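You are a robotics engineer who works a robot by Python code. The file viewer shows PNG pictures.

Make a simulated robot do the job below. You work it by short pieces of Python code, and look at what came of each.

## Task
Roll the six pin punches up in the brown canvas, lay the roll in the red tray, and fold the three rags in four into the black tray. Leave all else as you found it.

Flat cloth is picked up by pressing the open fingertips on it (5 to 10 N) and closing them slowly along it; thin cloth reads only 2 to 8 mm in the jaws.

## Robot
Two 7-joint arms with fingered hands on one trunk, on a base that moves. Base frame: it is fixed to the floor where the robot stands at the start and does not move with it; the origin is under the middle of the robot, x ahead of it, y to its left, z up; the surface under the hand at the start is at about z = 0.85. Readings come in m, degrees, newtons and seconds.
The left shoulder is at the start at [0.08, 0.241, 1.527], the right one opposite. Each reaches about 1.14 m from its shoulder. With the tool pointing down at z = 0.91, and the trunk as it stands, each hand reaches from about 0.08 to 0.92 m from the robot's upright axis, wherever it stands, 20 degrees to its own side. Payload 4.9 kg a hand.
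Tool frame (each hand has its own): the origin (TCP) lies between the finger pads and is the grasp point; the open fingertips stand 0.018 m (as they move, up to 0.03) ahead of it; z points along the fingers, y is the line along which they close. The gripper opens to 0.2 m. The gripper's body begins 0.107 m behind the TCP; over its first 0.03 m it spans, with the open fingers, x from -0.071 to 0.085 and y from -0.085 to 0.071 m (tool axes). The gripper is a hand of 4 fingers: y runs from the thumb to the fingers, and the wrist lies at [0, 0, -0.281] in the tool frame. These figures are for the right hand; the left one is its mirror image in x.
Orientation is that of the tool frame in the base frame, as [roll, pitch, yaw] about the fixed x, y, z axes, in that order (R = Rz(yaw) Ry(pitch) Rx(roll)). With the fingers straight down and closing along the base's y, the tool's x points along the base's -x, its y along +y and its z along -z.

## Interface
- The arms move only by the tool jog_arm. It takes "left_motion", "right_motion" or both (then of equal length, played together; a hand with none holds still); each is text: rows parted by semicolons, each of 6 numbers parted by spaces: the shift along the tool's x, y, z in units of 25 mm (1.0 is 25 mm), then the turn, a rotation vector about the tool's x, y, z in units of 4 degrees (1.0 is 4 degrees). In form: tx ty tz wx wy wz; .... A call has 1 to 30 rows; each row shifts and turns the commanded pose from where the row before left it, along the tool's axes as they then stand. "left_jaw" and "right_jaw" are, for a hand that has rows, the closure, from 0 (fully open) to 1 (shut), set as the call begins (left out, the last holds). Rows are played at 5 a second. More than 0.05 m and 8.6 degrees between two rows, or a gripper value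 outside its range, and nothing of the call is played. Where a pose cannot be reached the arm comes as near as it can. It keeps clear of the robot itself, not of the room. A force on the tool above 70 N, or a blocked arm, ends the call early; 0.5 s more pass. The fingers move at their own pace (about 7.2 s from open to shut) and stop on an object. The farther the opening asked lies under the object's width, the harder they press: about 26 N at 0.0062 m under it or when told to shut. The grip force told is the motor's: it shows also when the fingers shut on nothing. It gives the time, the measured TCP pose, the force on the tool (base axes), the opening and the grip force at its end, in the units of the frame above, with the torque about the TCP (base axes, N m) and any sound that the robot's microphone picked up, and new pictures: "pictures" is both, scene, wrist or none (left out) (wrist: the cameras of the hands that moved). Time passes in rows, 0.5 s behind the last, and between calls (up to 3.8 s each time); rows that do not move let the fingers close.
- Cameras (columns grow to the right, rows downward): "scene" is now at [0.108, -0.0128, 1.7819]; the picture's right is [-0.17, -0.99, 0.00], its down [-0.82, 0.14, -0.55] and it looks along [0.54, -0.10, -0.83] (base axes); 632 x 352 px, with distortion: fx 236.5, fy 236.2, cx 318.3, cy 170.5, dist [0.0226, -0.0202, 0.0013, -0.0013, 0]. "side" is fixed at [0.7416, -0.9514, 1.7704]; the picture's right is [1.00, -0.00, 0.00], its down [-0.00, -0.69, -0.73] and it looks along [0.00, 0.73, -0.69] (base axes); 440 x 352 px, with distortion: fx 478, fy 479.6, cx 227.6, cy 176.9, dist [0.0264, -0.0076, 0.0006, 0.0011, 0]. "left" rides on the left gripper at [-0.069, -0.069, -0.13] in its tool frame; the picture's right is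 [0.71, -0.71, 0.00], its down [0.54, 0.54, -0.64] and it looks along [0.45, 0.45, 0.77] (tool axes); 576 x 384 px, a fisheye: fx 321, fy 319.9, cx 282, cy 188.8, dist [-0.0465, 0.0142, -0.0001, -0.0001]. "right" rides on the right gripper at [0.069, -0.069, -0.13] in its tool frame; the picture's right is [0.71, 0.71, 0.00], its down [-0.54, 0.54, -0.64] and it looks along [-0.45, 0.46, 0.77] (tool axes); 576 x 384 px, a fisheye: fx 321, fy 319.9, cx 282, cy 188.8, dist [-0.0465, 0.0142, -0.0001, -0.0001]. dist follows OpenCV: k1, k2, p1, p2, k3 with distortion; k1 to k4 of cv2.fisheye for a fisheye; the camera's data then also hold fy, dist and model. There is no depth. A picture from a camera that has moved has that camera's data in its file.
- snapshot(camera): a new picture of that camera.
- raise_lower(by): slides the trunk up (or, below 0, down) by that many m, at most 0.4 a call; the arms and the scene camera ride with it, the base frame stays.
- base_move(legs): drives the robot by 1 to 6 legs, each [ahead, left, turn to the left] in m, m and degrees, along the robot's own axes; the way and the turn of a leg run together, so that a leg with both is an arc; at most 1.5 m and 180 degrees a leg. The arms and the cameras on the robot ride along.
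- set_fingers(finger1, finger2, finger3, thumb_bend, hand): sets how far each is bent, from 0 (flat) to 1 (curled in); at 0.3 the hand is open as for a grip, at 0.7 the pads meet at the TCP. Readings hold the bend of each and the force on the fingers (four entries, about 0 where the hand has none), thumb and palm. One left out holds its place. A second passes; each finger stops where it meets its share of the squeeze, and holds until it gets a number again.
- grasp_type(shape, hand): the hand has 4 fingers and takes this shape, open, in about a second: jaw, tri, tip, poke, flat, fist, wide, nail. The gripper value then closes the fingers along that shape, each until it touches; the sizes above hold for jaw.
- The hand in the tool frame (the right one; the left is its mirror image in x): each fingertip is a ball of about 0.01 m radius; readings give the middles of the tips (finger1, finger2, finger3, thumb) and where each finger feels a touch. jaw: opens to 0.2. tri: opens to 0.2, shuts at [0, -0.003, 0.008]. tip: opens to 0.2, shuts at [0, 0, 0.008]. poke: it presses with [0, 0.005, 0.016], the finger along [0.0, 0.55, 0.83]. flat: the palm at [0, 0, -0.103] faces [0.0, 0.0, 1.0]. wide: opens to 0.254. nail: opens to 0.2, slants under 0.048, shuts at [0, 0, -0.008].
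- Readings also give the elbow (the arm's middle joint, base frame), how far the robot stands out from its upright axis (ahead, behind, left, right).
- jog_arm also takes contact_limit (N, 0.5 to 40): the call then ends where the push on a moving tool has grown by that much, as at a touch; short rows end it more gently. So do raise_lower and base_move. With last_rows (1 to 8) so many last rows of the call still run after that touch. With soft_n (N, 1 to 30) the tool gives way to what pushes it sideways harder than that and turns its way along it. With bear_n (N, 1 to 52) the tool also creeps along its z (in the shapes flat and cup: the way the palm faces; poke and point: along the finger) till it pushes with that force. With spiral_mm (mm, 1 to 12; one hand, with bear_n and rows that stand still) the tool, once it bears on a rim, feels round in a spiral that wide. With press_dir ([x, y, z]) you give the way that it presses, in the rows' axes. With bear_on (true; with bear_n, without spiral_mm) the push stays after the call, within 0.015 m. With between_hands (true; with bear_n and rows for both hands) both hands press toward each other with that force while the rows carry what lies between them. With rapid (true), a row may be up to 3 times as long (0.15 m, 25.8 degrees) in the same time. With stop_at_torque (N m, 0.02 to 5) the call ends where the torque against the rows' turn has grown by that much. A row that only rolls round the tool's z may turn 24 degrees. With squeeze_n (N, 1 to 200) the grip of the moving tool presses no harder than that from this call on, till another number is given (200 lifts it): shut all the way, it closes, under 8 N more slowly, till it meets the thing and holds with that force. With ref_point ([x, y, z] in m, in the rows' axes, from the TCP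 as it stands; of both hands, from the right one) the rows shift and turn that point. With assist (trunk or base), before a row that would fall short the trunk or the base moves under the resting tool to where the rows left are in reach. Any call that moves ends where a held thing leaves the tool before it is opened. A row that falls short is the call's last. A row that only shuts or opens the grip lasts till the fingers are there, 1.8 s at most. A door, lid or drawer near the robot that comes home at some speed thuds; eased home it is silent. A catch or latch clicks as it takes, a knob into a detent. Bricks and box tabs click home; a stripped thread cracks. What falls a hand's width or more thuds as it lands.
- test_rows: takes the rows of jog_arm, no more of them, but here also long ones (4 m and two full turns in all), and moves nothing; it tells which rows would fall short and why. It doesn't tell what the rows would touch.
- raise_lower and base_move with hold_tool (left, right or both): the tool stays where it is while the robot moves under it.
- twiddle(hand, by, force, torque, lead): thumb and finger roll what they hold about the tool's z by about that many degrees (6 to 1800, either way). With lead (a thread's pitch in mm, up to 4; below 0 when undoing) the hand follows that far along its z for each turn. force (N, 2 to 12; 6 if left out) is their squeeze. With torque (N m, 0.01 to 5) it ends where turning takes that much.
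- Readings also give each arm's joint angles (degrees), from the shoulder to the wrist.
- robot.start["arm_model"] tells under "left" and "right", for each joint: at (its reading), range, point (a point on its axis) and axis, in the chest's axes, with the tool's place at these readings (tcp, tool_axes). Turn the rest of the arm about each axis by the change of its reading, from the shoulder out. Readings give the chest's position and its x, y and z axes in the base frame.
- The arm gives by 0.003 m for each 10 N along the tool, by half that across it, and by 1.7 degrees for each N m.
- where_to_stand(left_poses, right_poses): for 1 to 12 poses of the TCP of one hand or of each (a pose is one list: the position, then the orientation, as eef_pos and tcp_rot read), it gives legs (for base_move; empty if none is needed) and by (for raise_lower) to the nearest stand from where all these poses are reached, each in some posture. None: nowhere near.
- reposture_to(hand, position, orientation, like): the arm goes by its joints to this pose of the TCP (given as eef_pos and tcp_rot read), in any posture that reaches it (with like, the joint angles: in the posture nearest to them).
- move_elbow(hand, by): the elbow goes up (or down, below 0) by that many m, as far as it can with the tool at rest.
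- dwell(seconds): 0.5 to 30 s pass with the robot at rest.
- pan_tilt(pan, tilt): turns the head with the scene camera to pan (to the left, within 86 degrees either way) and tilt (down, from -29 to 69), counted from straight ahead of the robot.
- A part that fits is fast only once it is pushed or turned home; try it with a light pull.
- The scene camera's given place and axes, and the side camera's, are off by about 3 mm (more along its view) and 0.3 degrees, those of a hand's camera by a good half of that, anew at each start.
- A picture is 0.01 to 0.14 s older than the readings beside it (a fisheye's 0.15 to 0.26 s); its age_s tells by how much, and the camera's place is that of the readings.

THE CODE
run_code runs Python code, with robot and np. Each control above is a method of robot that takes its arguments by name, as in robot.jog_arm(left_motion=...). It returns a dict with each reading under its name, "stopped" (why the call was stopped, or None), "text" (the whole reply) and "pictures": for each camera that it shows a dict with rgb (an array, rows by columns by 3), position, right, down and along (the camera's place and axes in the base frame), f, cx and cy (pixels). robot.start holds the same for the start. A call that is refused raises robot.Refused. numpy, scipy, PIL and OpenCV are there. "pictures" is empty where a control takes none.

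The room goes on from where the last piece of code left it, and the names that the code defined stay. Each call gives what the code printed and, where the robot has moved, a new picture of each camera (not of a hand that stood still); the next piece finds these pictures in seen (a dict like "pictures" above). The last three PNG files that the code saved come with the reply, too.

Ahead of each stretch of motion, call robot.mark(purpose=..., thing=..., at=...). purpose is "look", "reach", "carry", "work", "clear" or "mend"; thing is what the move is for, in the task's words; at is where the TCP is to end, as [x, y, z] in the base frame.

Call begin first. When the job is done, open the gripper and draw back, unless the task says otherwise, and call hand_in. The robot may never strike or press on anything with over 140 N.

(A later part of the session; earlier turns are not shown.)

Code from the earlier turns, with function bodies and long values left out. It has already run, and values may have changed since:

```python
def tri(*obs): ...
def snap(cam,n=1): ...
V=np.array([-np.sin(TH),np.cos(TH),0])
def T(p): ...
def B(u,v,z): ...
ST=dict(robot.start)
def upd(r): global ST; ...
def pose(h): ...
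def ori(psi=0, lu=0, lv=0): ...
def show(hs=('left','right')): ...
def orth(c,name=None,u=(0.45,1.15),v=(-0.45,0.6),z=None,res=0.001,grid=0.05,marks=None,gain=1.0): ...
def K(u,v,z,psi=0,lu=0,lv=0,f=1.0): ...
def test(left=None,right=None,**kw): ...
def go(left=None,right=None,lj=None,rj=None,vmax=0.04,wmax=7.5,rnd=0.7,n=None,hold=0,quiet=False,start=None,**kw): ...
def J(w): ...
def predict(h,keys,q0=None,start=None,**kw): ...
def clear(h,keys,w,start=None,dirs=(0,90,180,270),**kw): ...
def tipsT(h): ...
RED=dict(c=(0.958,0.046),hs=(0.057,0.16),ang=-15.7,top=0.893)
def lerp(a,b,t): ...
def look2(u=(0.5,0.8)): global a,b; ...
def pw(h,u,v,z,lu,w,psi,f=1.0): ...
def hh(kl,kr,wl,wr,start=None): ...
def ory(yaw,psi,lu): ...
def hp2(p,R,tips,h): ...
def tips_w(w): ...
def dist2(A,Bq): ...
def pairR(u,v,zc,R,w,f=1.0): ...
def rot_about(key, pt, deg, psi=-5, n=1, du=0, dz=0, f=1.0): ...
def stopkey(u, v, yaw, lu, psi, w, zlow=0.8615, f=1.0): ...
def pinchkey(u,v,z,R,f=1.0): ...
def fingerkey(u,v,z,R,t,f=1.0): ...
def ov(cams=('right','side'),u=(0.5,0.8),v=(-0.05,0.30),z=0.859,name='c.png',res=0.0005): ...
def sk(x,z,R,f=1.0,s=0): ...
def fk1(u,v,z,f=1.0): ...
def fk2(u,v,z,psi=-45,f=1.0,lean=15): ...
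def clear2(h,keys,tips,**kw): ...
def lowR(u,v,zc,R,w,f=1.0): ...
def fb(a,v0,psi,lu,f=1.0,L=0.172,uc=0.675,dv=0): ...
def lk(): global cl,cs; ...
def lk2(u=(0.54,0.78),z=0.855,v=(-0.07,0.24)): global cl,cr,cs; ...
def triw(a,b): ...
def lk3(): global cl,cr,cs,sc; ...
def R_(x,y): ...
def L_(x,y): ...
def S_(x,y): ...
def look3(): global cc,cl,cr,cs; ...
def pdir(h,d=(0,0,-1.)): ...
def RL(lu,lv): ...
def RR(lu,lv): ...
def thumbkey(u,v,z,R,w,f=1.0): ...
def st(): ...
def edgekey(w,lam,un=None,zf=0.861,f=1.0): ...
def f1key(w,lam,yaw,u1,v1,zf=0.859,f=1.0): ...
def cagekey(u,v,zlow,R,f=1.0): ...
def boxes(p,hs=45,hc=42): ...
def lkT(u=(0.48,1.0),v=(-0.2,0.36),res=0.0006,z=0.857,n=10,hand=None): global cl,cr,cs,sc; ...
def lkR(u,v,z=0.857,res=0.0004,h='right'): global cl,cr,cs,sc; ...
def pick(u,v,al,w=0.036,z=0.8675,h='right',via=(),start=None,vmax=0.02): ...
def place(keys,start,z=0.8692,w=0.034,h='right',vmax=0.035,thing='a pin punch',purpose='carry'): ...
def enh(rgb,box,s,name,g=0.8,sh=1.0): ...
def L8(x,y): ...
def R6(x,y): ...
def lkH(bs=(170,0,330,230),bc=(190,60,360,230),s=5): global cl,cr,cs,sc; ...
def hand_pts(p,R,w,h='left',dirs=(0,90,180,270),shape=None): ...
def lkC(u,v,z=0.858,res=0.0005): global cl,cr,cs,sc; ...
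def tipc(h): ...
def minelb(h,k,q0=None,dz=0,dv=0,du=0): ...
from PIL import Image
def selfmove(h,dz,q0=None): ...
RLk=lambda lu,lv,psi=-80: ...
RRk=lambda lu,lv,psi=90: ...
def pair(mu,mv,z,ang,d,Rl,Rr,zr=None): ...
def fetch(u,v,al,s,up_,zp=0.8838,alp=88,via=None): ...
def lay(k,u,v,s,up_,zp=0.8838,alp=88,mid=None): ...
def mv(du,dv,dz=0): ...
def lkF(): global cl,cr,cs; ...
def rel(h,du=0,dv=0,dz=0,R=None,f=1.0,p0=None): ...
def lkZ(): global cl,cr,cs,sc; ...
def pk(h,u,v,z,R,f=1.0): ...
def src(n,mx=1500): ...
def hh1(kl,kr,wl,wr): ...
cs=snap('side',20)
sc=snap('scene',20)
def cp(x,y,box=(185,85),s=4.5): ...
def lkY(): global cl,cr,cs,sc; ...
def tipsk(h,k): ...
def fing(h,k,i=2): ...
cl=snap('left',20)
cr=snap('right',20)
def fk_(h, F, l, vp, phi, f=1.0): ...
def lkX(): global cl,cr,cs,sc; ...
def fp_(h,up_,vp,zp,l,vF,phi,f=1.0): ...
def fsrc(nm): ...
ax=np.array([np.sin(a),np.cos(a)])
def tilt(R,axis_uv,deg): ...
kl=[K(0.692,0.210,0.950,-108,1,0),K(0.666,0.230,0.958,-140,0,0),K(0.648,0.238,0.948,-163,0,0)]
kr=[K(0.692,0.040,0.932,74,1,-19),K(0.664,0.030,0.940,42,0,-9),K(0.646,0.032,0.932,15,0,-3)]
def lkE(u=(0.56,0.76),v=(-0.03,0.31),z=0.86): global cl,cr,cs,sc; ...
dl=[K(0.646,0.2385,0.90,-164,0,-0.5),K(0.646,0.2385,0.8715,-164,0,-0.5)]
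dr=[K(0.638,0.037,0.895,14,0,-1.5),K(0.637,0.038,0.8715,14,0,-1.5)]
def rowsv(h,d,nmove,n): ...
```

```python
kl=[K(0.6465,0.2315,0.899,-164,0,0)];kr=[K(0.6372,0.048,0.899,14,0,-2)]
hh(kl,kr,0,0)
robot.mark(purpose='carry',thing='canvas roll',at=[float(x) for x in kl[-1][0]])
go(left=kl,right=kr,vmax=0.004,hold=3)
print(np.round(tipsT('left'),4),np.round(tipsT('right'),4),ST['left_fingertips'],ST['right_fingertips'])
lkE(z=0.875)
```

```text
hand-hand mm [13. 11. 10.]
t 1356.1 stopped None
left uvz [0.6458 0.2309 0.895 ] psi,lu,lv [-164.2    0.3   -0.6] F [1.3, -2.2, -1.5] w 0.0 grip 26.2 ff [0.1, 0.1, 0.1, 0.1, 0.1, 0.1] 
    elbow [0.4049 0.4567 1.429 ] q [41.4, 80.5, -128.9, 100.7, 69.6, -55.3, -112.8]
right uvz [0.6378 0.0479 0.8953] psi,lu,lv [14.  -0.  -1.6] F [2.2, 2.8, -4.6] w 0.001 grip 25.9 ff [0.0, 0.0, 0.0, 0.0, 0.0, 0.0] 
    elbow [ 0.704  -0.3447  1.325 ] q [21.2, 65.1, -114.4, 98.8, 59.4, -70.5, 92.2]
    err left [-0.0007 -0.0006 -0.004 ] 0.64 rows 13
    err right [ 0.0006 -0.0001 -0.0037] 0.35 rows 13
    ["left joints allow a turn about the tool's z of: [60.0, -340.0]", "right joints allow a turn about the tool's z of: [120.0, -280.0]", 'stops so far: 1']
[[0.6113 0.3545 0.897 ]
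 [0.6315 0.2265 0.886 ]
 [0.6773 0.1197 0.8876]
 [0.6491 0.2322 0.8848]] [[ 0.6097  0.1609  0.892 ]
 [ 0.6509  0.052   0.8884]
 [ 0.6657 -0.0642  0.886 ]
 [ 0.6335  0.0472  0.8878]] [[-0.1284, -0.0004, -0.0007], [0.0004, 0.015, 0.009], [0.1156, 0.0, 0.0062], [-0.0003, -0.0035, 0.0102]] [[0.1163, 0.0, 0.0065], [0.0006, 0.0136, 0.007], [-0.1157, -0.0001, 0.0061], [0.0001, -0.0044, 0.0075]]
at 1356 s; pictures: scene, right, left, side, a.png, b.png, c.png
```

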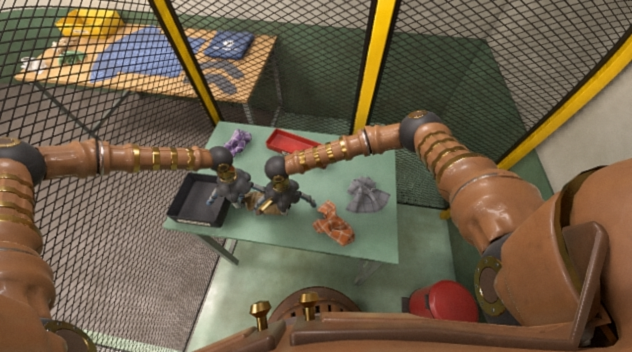

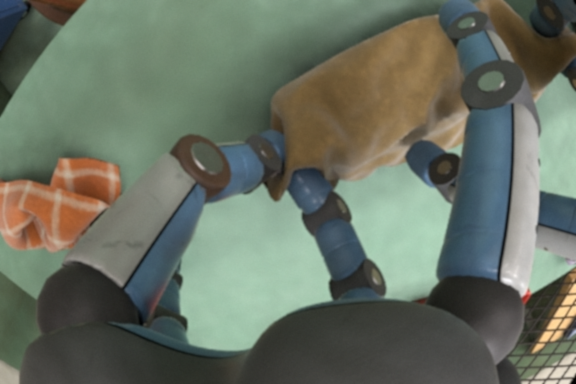

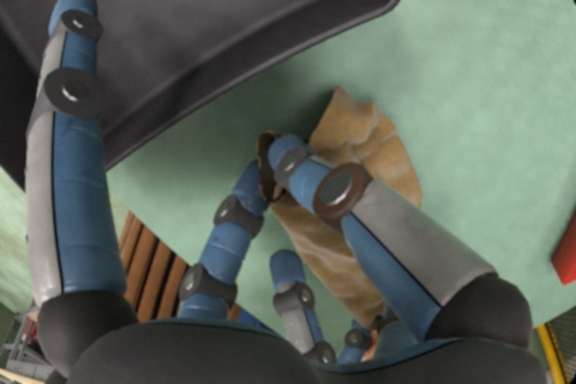

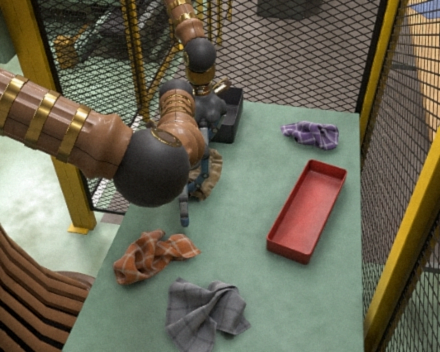

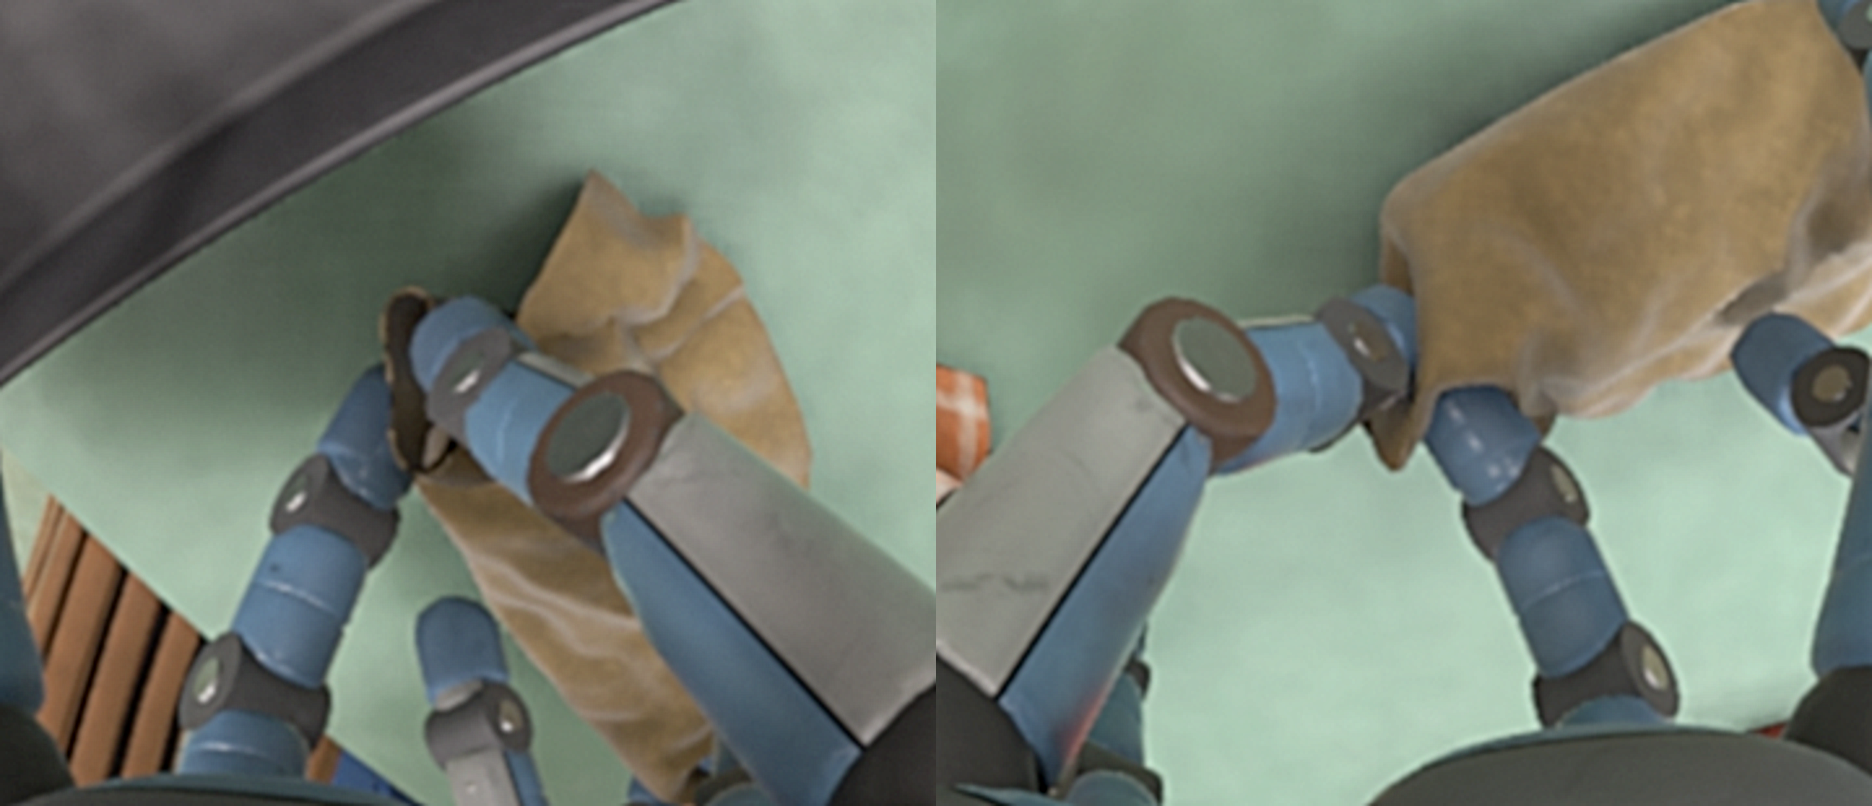

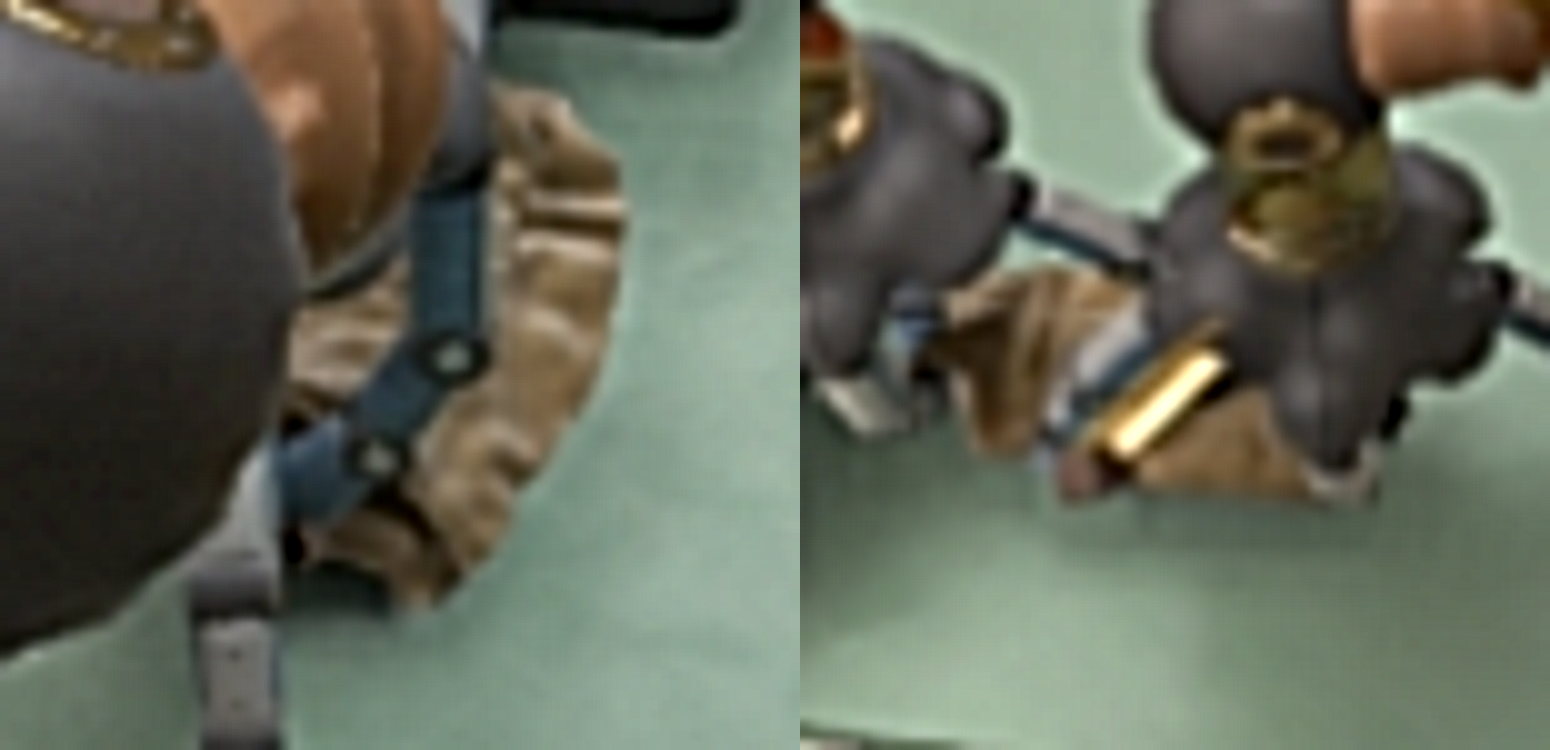

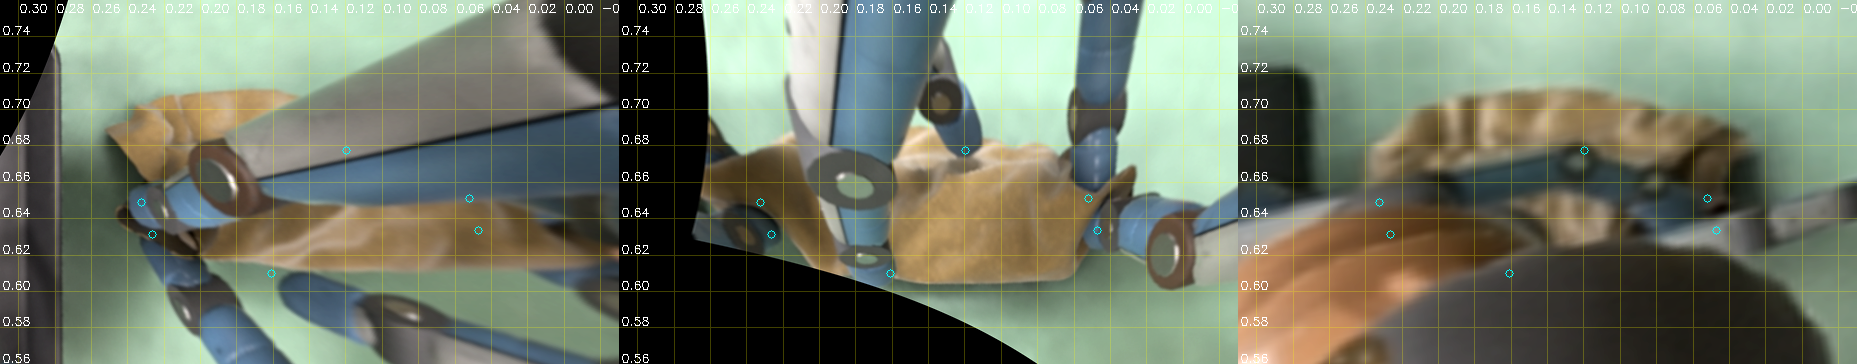

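```python
kl=[K(0.648,0.2315,0.935,-164,0,0),K(0.665,0.226,0.955,-161,-0.5,0)];kr=[K(0.639,0.047,0.930,14,0,-2),K(0.654,0.0415,0.948,17,0,-2.5)]
hh(kl,kr,0,0);clear('left',kl,0);predict('left',kl)
go(left=kl,right=kr,vmax=0.007,hold=3)
print(np.round(tipsT('left'),4),np.round(tipsT('right'),4),ST['left_fingertips'],ST['right_fingertips'])
lkE(z=0.925)
```

```text
hand-hand mm [10. 12. 14. 15.]
left clearance mm black,red,table,lfence,bfence [ 29.5 195.8  35.6 183.2 394.8] at rows [0 3 0 0 3]
left pred elbow v range 0.4593 0.4648 end [0.4085 0.464  1.4614] q [  42.   84. -124.  103.   74.  -58. -111.] maxerr 0.0
t 1360.1 stopped None
left uvz [0.6649 0.2262 0.9548] psi,lu,lv [-161.    -0.2    0.3] F [-0.8, -2.2, -2.1] w 0.0 grip 26.7 ff [0.1, 0.0, 0.1, 0.0, 0.0, 0.1] 
    elbow [0.4066 0.4642 1.466 ] q [41.9, 84.9, -124.6, 104.2, 74.3, -57.9, -110.6]
right uvz [0.6541 0.0405 0.9484] psi,lu,lv [16.9  0.1 -2.7] F [0.6, 0.9, -5.8] w 0.001 grip 26.3 ff [0.0, 0.1, 0.0, 0.0, 0.1, 0.0] 
    elbow [ 0.7189 -0.3653  1.357 ] q [23.9, 69.4, -112.2, 103.9, 62.9, -72.3, 88.9]
    err left [-0.0001  0.0002 -0.0002] 0.4 rows 15
    err right [ 0.0001 -0.001   0.0004] 0.24 rows 15
    ["left joints allow a turn about the tool's z of: [60.0, -330.0]", "right joints allow a turn about the tool's z of: [120.0, -270.0]", 'stops so far: 1']
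[[0.6234 0.3478 0.9548]
 [0.6508 0.2209 0.9458]
 [0.7025 0.1169 0.9492]
 [0.6681 0.2276 0.9446]] [[ 0.6203  0.152   0.9472]
 [ 0.6671  0.0452  0.9397]
 [ 0.6876 -0.0698  0.9371]
 [ 0.6498  0.0397  0.9409]] [[-0.1284, -0.0004, -0.0007], [0.0004, 0.015, 0.009], [0.1156, 0.0, 0.0062], [-0.0003, -0.0035, 0.0102]] [[0.1163, 0.0, 0.0065], [0.0003, 0.0137, 0.0089], [-0.1157, -0.0001, 0.0061], [0.0001, -0.0044, 0.0075]]
at 1360 s; pictures: scene, right, left, side, a.png, b.png, c.png
```

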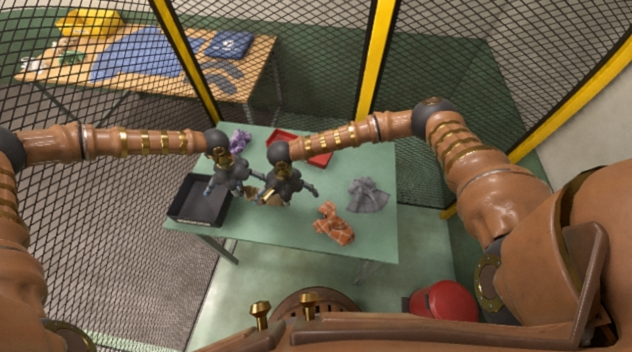

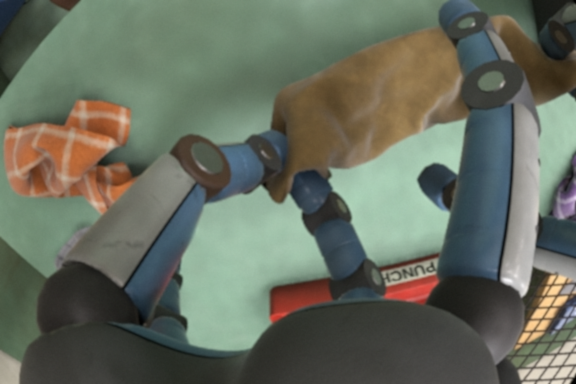

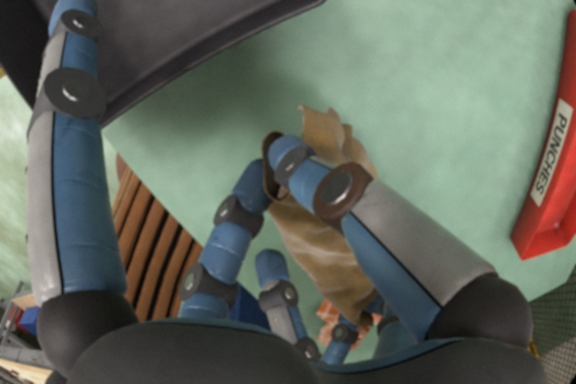

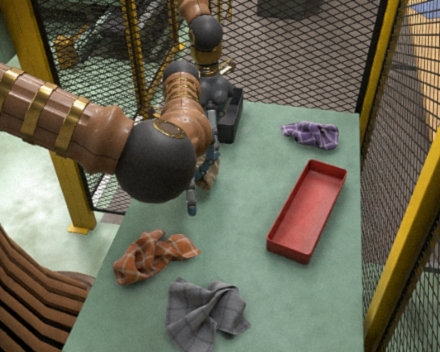

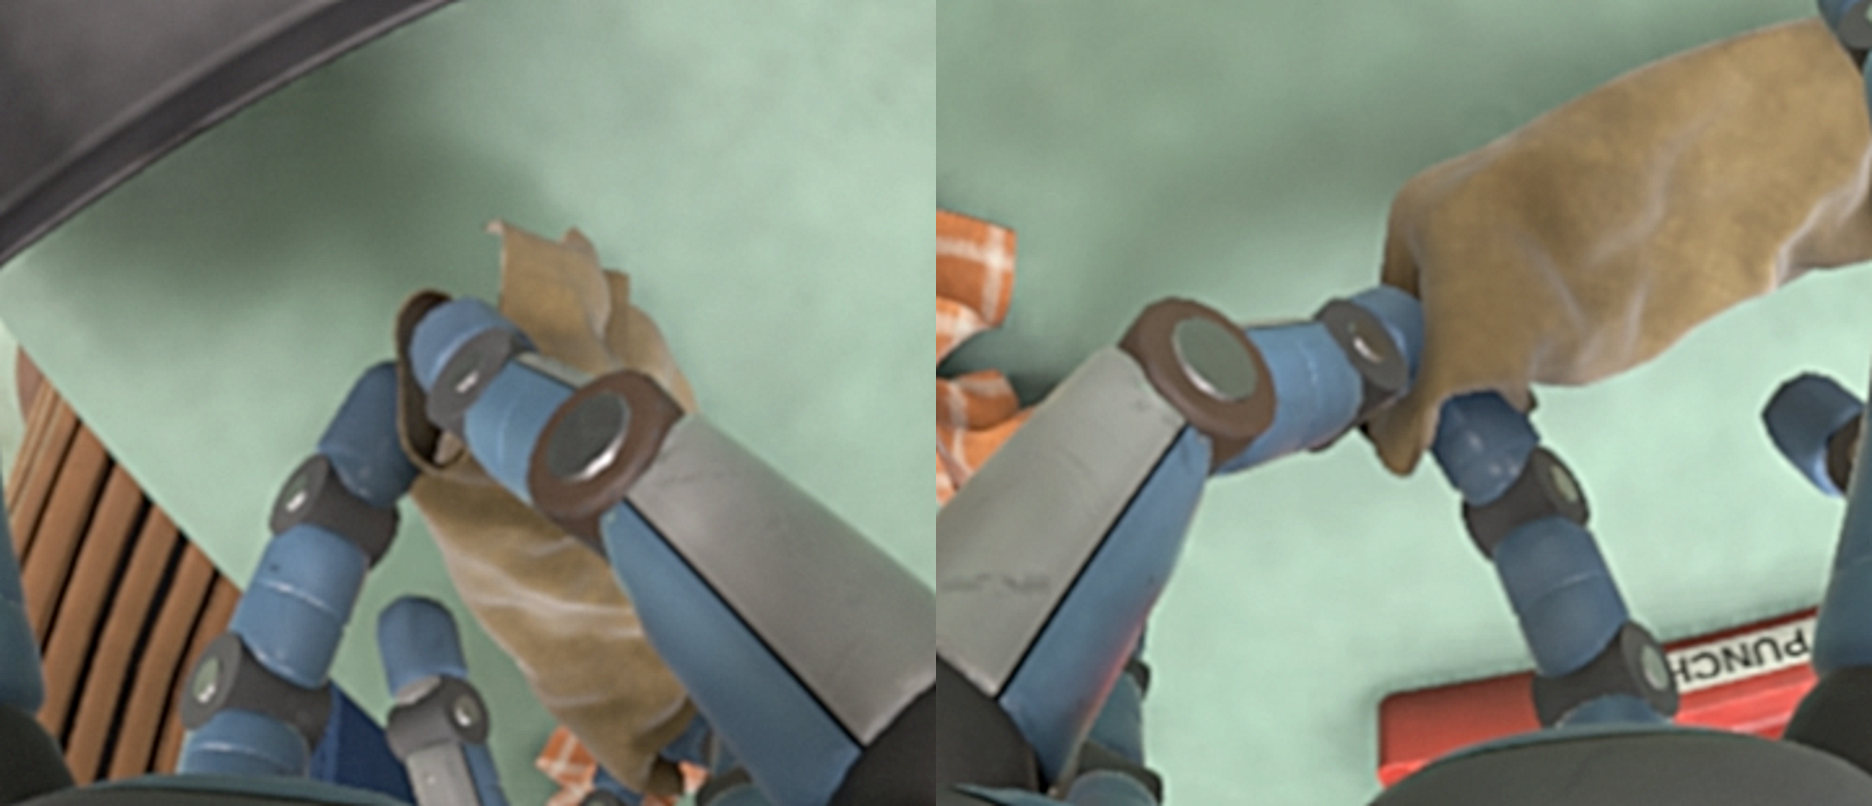

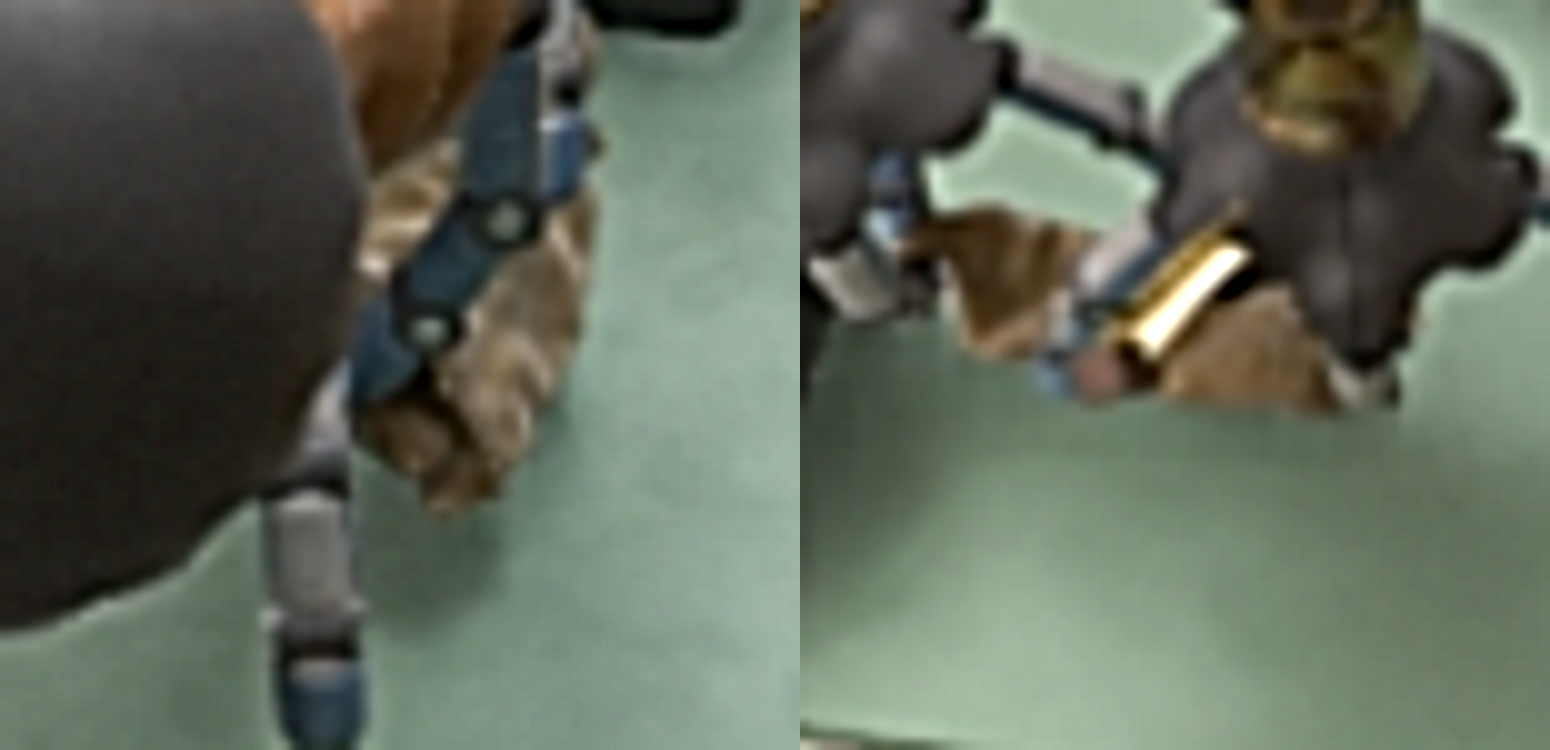

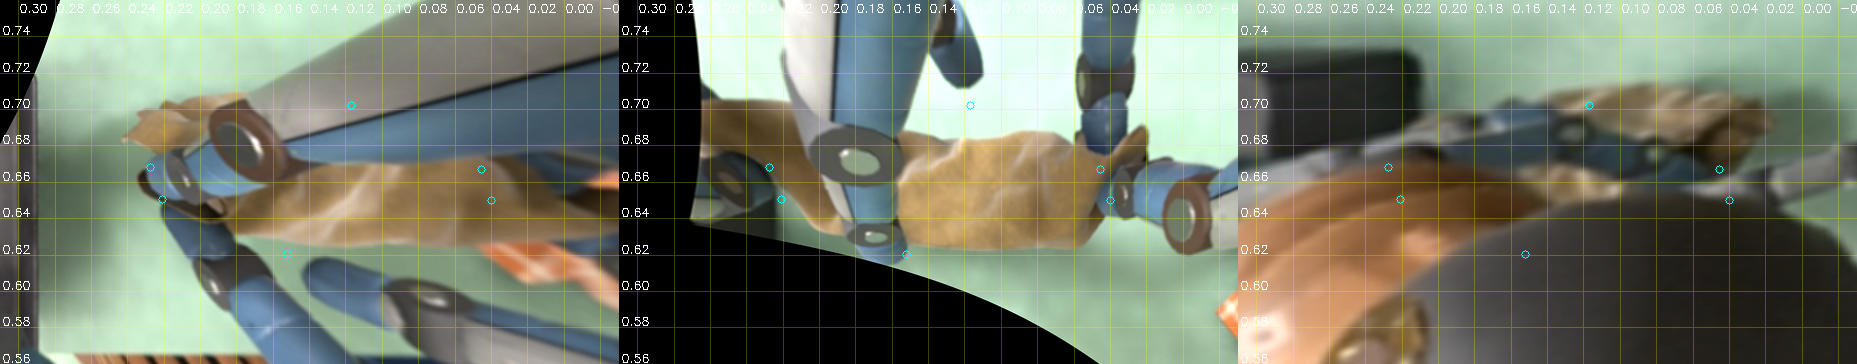

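```python
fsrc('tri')
print(tri([(sc,247.0,199.5),(cr,512,17)]) if True else 0)
print(tri([(sc,282.0,206.2),(cr,277,92)]))
for cam,nm in((cs,'side'),(sc,'scene')):
    pass
Image.fromarray(np.hstack([orth(c_,None,u=(0.84,1.1),v=(-0.15,0.25),z=0.892,res=0.0005,gain=1.1,grid=0.02) for c_ in (cs,sc)])).save('a.png')
print(RED)
```

```text
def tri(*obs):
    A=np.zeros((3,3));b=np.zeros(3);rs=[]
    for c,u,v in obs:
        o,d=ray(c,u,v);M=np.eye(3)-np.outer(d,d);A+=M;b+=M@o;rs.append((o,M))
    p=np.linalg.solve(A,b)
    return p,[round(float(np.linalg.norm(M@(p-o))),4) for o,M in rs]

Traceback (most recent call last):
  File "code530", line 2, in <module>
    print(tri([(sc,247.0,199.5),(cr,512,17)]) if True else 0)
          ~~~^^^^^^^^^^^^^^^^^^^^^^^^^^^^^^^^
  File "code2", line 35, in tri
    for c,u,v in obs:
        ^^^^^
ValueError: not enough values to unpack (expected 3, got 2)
at 1360 s; pictures: none, as the robot has not moved
```

```python
for o in ([(sc,247.0,199.5),(cr,512,17)],[(sc,282.0,206.2),(cr,277,92)]):
    p,e=tri(*o);print(T(p),e)
Image.fromarray(np.hstack([orth(c_,None,u=(0.84,1.1),v=(-0.15,0.25),z=0.892,res=0.0005,gain=1.1,grid=0.02) for c_ in (cs,sc)])).save('a.png')
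print(RED)
```

```text
[0.6415 0.2106 0.918 ] [0.0028, 0.0028]
[0.6199 0.0589 0.946 ] [0.0032, 0.0032]
{'c': (0.961, 0.052), 'hs': (0.057, 0.16), 'ang': -15.7, 'top': 0.893}
at 1360 s; pictures: a.png
```

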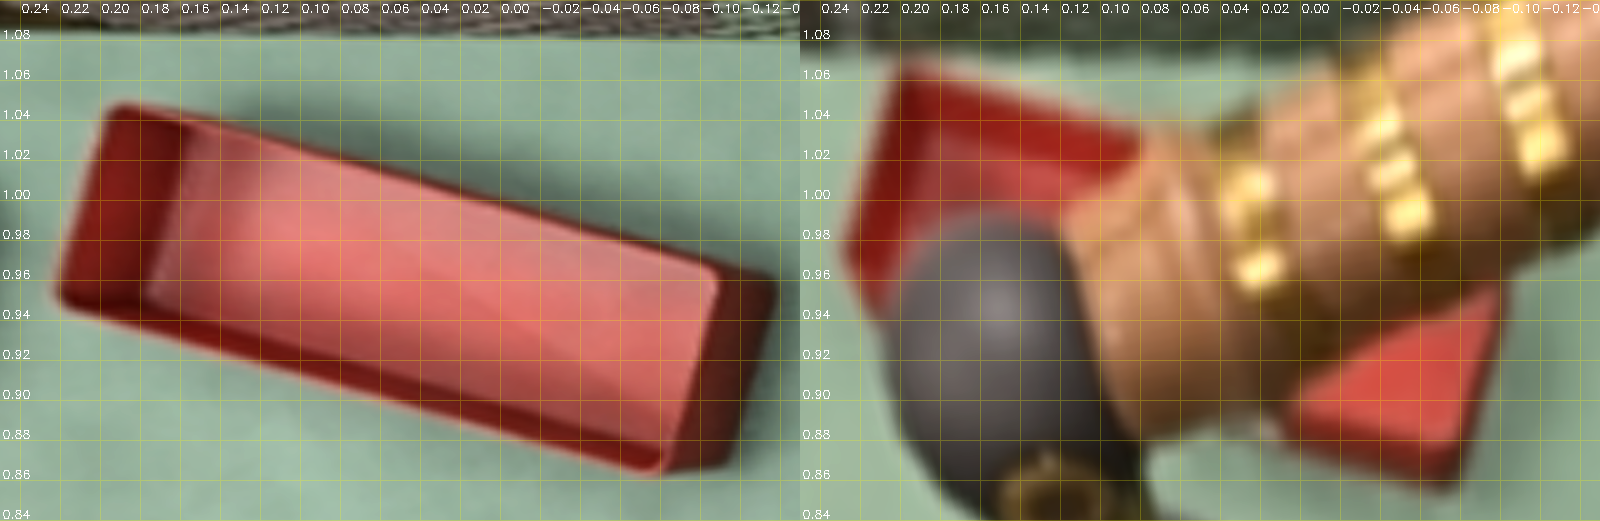

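```python
nn=np.array([ax[1],-ax[0]])
def rollkey(C,ang,zl,zr,pL,pR,lnL,lnR,luL=0,sp=0.182):
    a_=np.radians(ang);d=np.array([np.sin(a_),np.cos(a_)]);l=np.array(C)+d*sp/2;r_=np.array(C)-d*sp/2
    sL=np.radians(pL-90);sR=np.radians(pR-90)
    RL=ori(pL,lnL*np.cos(sL)+luL,lnL*np.sin(sL));RR=ori(pR,lnR*np.cos(sR),lnR*np.sin(sR))
    return pk('left',*l,zl,RL),pk('right',*r_,zr,RR)
c=np.array([0.9615,0.0515])
P1=[rollkey((0.72,0.122),3,0.946,0.939,-160,13,2,3,-1),
    rollkey((0.83,0.094),11,0.942,0.934,-160,4,7,4,-3),
    rollkey(c-0.05*nn,15.7,0.938,0.928,-161,-2,10,5,-4),
    rollkey(c-0.014*nn,15.7,0.935,0.925,-161,-2,11,5,-4)]
P2=[rollkey(c-0.012*nn,15.7,0.912,0.902,-161,-2,11,5,-4),
    rollkey(c+0.004*nn,15.7,0.894,0.884,-161,-2,11,5,-4),
    rollkey(c+0.012*nn,15.7,0.884,0.874,-161,-2,11,4,-4)]
kl=[p[0] for p in P1+P2];kr=[p[1] for p in P1+P2]
hh(kl,kr,0,0);clear('left',kl,0);clear('right',kr,0);predict('left',kl);predict('right',kr)
s={'left':kl[-1][:2],'right':kr[-1][:2]}
clear('left',[kl[-1]],0.02,start={'left':kl[-2][:2]});clear('right',[kr[-1]],0.02,start={'right':kr[-2][:2]})
for h,k in(('left',kl[-1]),('right',kr[-1])):
    t=np.array([T(k[0]+k[1].apply(x)) for x in ST[h+'_fingertips']]);print(h,np.round(np.c_[(t[:,:2]-c)@ax,(t[:,:2]-c)@nn,t[:,2]],3))
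test(left=kl,right=kr)
```

```text
hand-hand mm [15. 14. 13. 11. 10.  9.  9.  9.  8.  9.  8.  8.]
left clearance mm black,red,table,lfence,bfence [ 12.4  10.6  -0.  192.6  66.5] at rows [ 2 11 11  0 11]
right clearance mm black,red,table,lfence,bfence [109.7   1.6   5.  377.  112.6] at rows [ 0 10 10  0 10]
left pred elbow v range 0.1437 0.4593 end [0.5614 0.1437 1.3419] q [  -6.   66.  -99.   11.  105.  -54. -167.] maxerr 0.0114
right pred elbow v range -0.4 -0.3554 end [ 0.7102 -0.3554  1.3365] q [  23.   66. -103.   57.   78.  -63.   59.] maxerr 0.0
left clearance mm black,red,table,lfence,bfence [217.2   2.4  13.8 275.8  61.5] at rows [0 2 2 0 2]
right clearance mm black,red,table,lfence,bfence [281.5  -7.1  12.7 449.  110. ] at rows [0 1 1 0 1]
left [[ 0.2   -0.055  0.867]
 [ 0.086  0.005  0.884]
 [ 0.002  0.08   0.912]
 [ 0.096  0.02   0.884]]
right [[ 0.02  -0.02   0.884]
 [-0.089  0.021  0.873]
 [-0.205  0.035  0.868]
 [-0.093  0.003  0.875]]
12 rows: left hand would fall short: row 11, 12 (row 11: the arm is stretched; short by 0.016 m and 0.0 degrees; the last pose is in reach with the trunk moved by -0.1 m; with assist the robot looks for a place from which the rows are in reach)
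left fingertips at the last pose, as now bent (base frame): [[0.993, 0.083, 0.868], [0.997, -0.046, 0.886], [1.027, -0.155, 0.914], [1.015, -0.043, 0.886]]
right fingertips at the last pose, as now bent (base frame): [[0.946, -0.094, 0.883], [0.935, -0.21, 0.873], [0.897, -0.32, 0.868], [0.917, -0.206, 0.874]]
at 1360 s; pictures: scene, side
```

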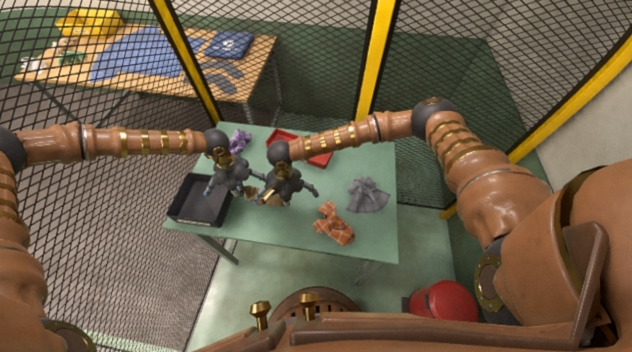

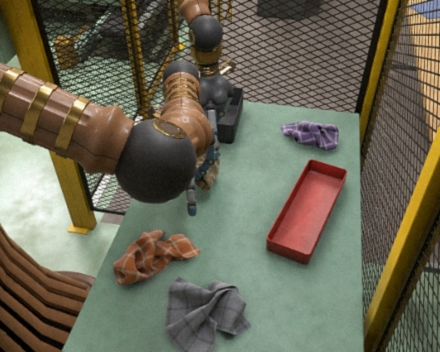

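```python
P1=[rollkey((0.72,0.122),3,0.947,0.939,-160,13,2,3,-1),
    rollkey((0.83,0.094),11,0.943,0.935,-159,4,7,4,-3),
    rollkey(c-0.055*nn,15.7,0.939,0.930,-159,-2,10,5,-4),
    rollkey(c-0.016*nn,15.7,0.937,0.928,-159,-2,10,5,-4)]
kl=[p[0] for p in P1];kr=[p[1] for p in P1]
hh(kl,kr,0,0);clear('left',kl,0);clear('right',kr,0)
robot.mark(purpose='carry',thing='canvas roll',at=[float(x) for x in kl[-1][0]])
go(left=kl,right=kr,vmax=0.014,hold=2)
r=upd(robot.raise_lower(by=-0.12,hold_tool='both'));show()
def lkF(z=0.9):
    global cl,cr,cs,sc
    cl=snap('left',6);cr=snap('right',6);cs=snap('side',12);sc=snap('scene',12)
    Image.fromarray(np.hstack([enh(cl['rgb'],(110,20,470,330),2.6,None,0.8,1.2),enh(cr['rgb'],(140,0,500,310),2.6,None,0.8,1.2)])).save('a.png')
    enh(cs['rgb'],(245,140,365,275),7,'b.png',0.9,1.2)
    Image.fromarray(np.hstack([orth(c_,None,u=(0.85,1.08),v=(-0.13,0.24),z=z,res=0.0006,gain=1.2,grid=0.02,marks=tipsT('left')+tipsT('right')) for c_ in (cl,cr,cs)])).save('c.png')
lkF()
```

```text
hand-hand mm [15. 14. 13. 11.  9.  8.  7.  6.  5.  5.]
left clearance mm black,red,table,lfence,bfence [ 11.4  33.9  54.7 192.6  94.2] at rows [2 9 9 0 9]
right clearance mm black,red,table,lfence,bfence [109.8  26.7  57.  377.  139.6] at rows [0 7 8 0 8]
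t 1365.6 stopped None
left uvz [0.9757 0.1458 0.9482] psi,lu,lv [-159.1   -7.8    8.9] F [-2.1, -1.1, -1.4] w 0.0 grip 26.1 ff [0.0, 0.0, 0.1, 0.1, 0.0, 0.0] 
    elbow [0.5511 0.2506 1.384 ] q [8.6, 72.2, -103.1, 39.9, 95.5, -58.1, -146.8]
right uvz [ 0.9172 -0.0329  0.936 ] psi,lu,lv [-1.7  0.2 -4.7] F [-0.8, 3.4, -3.9] w 0.0007 grip 26.0 ff [0.0, 0.1, 0.0, 0.0, 0.0, 0.0] 
    elbow [ 0.7215 -0.3964  1.367 ] q [28.4, 70.1, -104.5, 71.9, 76.6, -66.3, 67.6]
    err left [ 0.0009 -0.0013  0.0014] 0.52 rows 27
    err right [ 0.0004 -0.0004 -0.0002] 0.53 rows 27
    ["left joints allow a turn about the tool's z of: [20.0, -320.0]", "right joints allow a turn about the tool's z of: [110.0, -240.0]", 'stops so far: 1']
t 1368.0 stopped None
left uvz [0.975  0.1458 0.9484] psi,lu,lv [-159.1   -7.8    8.9] F [-2.2, -1.6, -0.7] w 0.0 grip 26.5 ff [0.0, 0.0, 0.0, 0.0, 0.0, 0.0] 
    elbow [0.5475 0.3038 1.34  ] q [14.9, 82.0, -103.7, 55.1, 96.6, -63.4, -138.1]
right uvz [ 0.9175 -0.0329  0.9361] psi,lu,lv [-1.7  0.2 -4.8] F [1.0, 0.8, -3.9] w 0.0007 grip 26.3 ff [0.0, 0.0, 0.0, 0.0, 0.0, 0.1] 
    elbow [ 0.7377 -0.4239  1.314 ] q [31.6, 78.4, -100.7, 81.9, 81.3, -73.3, 71.8]
at 1368 s; pictures: scene, right, left, side, a.png, b.png, c.png
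```

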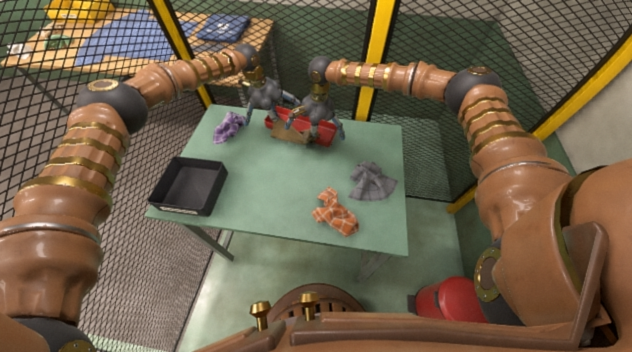

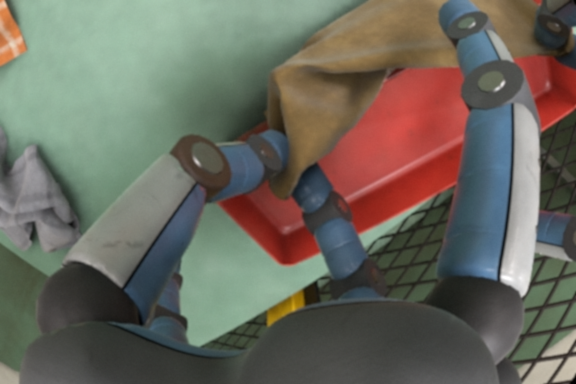

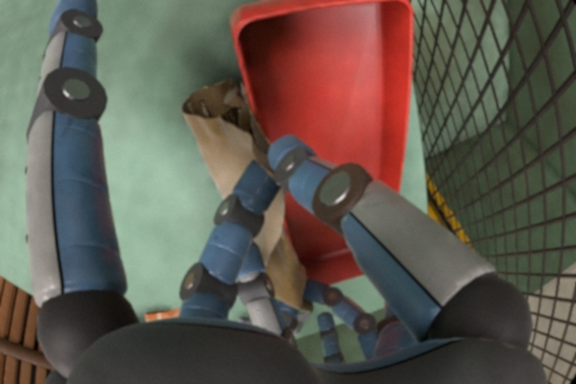

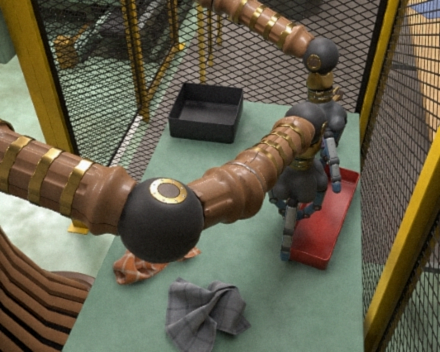

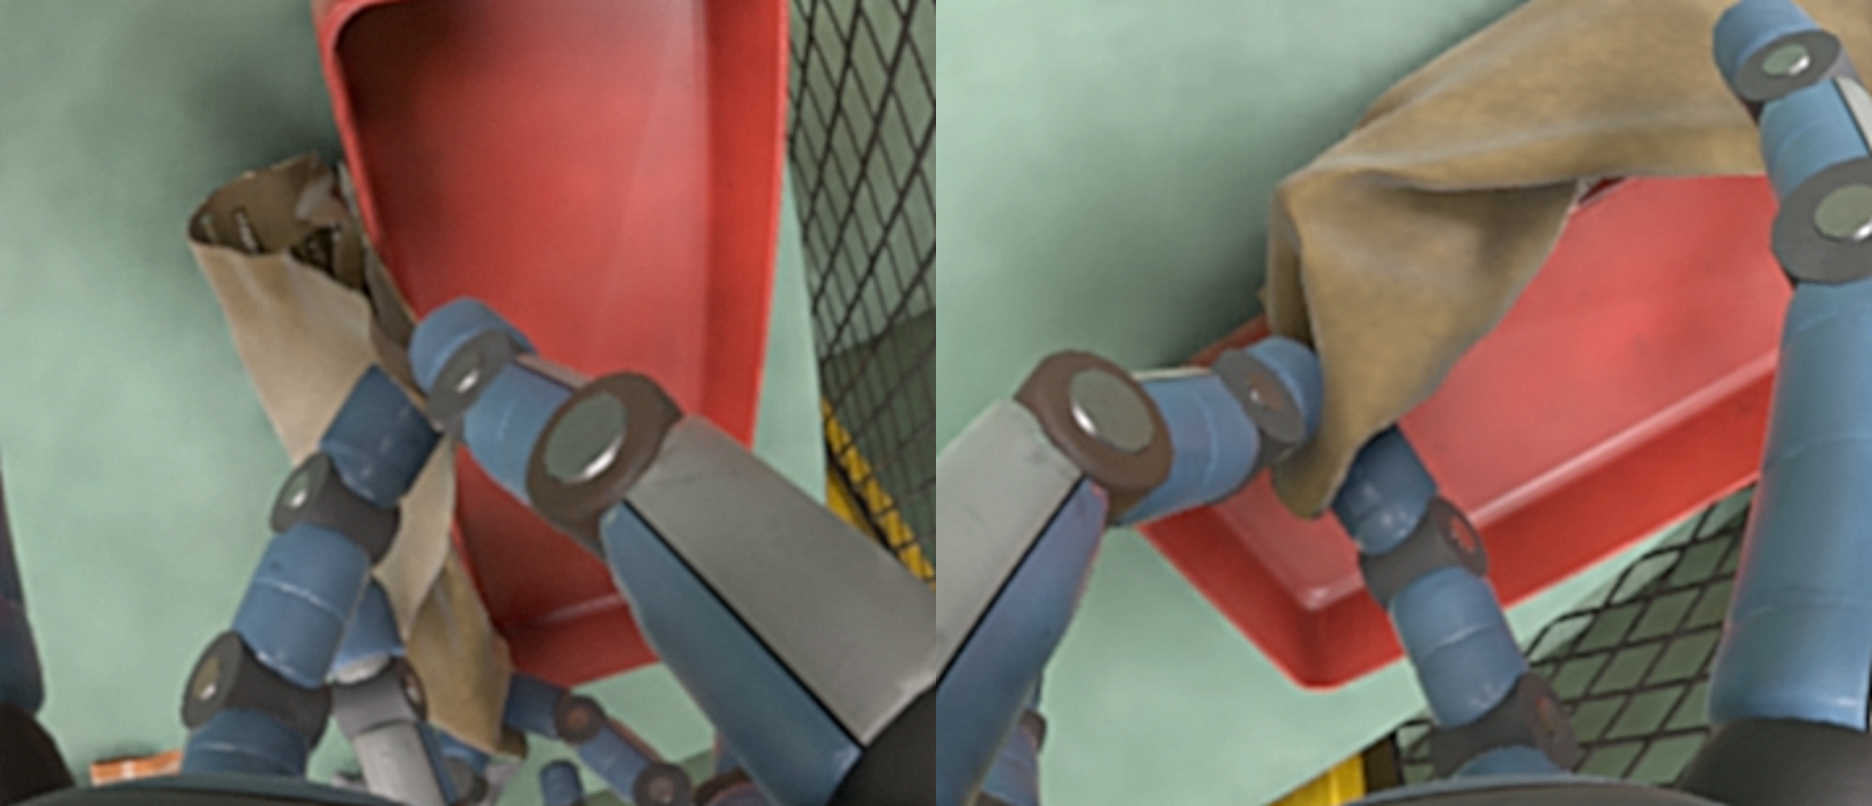

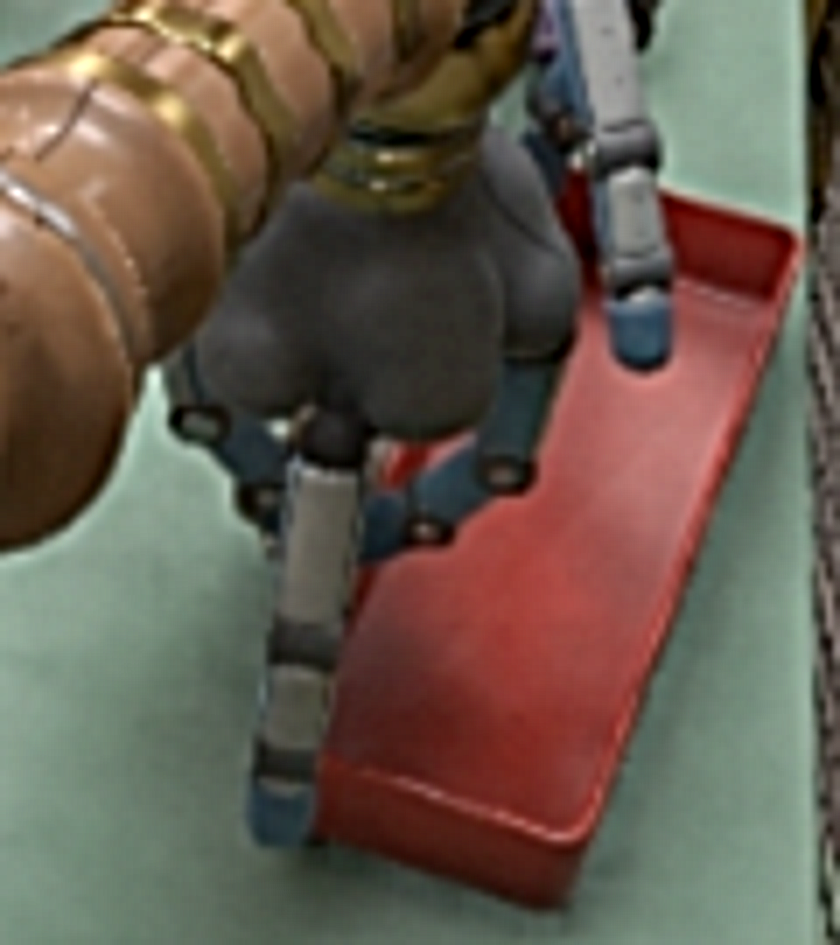

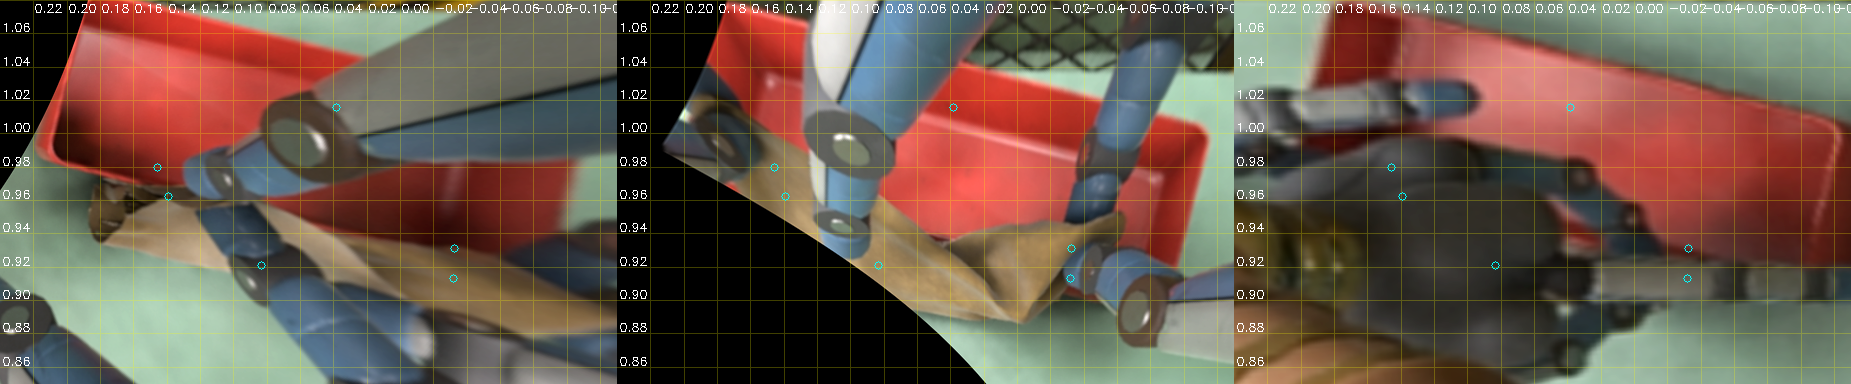

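```python
cl=snap('left',10);cr=snap('right',10);sc=snap('scene',16);cs=snap('side',12)
enh(cl['rgb'],(160,60,350,330),4.5,'a.png',0.7,1.3)
enh(cr['rgb'],(230,0,576,230),4,'b.png',0.75,1.3)
enh(sc['rgb'],(245,80,355,160),12,'c.png',0.85,1.2)
print(np.round(tipsT('left'),4),np.round(tipsT('right'),4),ST['left_fingertips'],ST['right_fingertips'])
```

```text
[[0.9312 0.2641 0.9244]
 [0.9623 0.1393 0.9386]
 [1.0156 0.0386 0.9646]
 [0.9796 0.1458 0.9386]] [[ 0.9209  0.0835  0.9394]
 [ 0.9315 -0.0325  0.9284]
 [ 0.9139 -0.1476  0.9203]
 [ 0.913  -0.032   0.9287]] [[-0.1284, -0.0004, -0.0007], [-0.0003, 0.0149, 0.0089], [0.1156, 0.0, 0.0062], [-0.0003, -0.0035, 0.0102]] [[0.1163, 0.0, 0.0065], [0.0002, 0.0141, 0.0077], [-0.1157, -0.0001, 0.0061], [0.0001, -0.0044, 0.0075]]
at 1368 s; pictures: a.png, b.png, c.png
```

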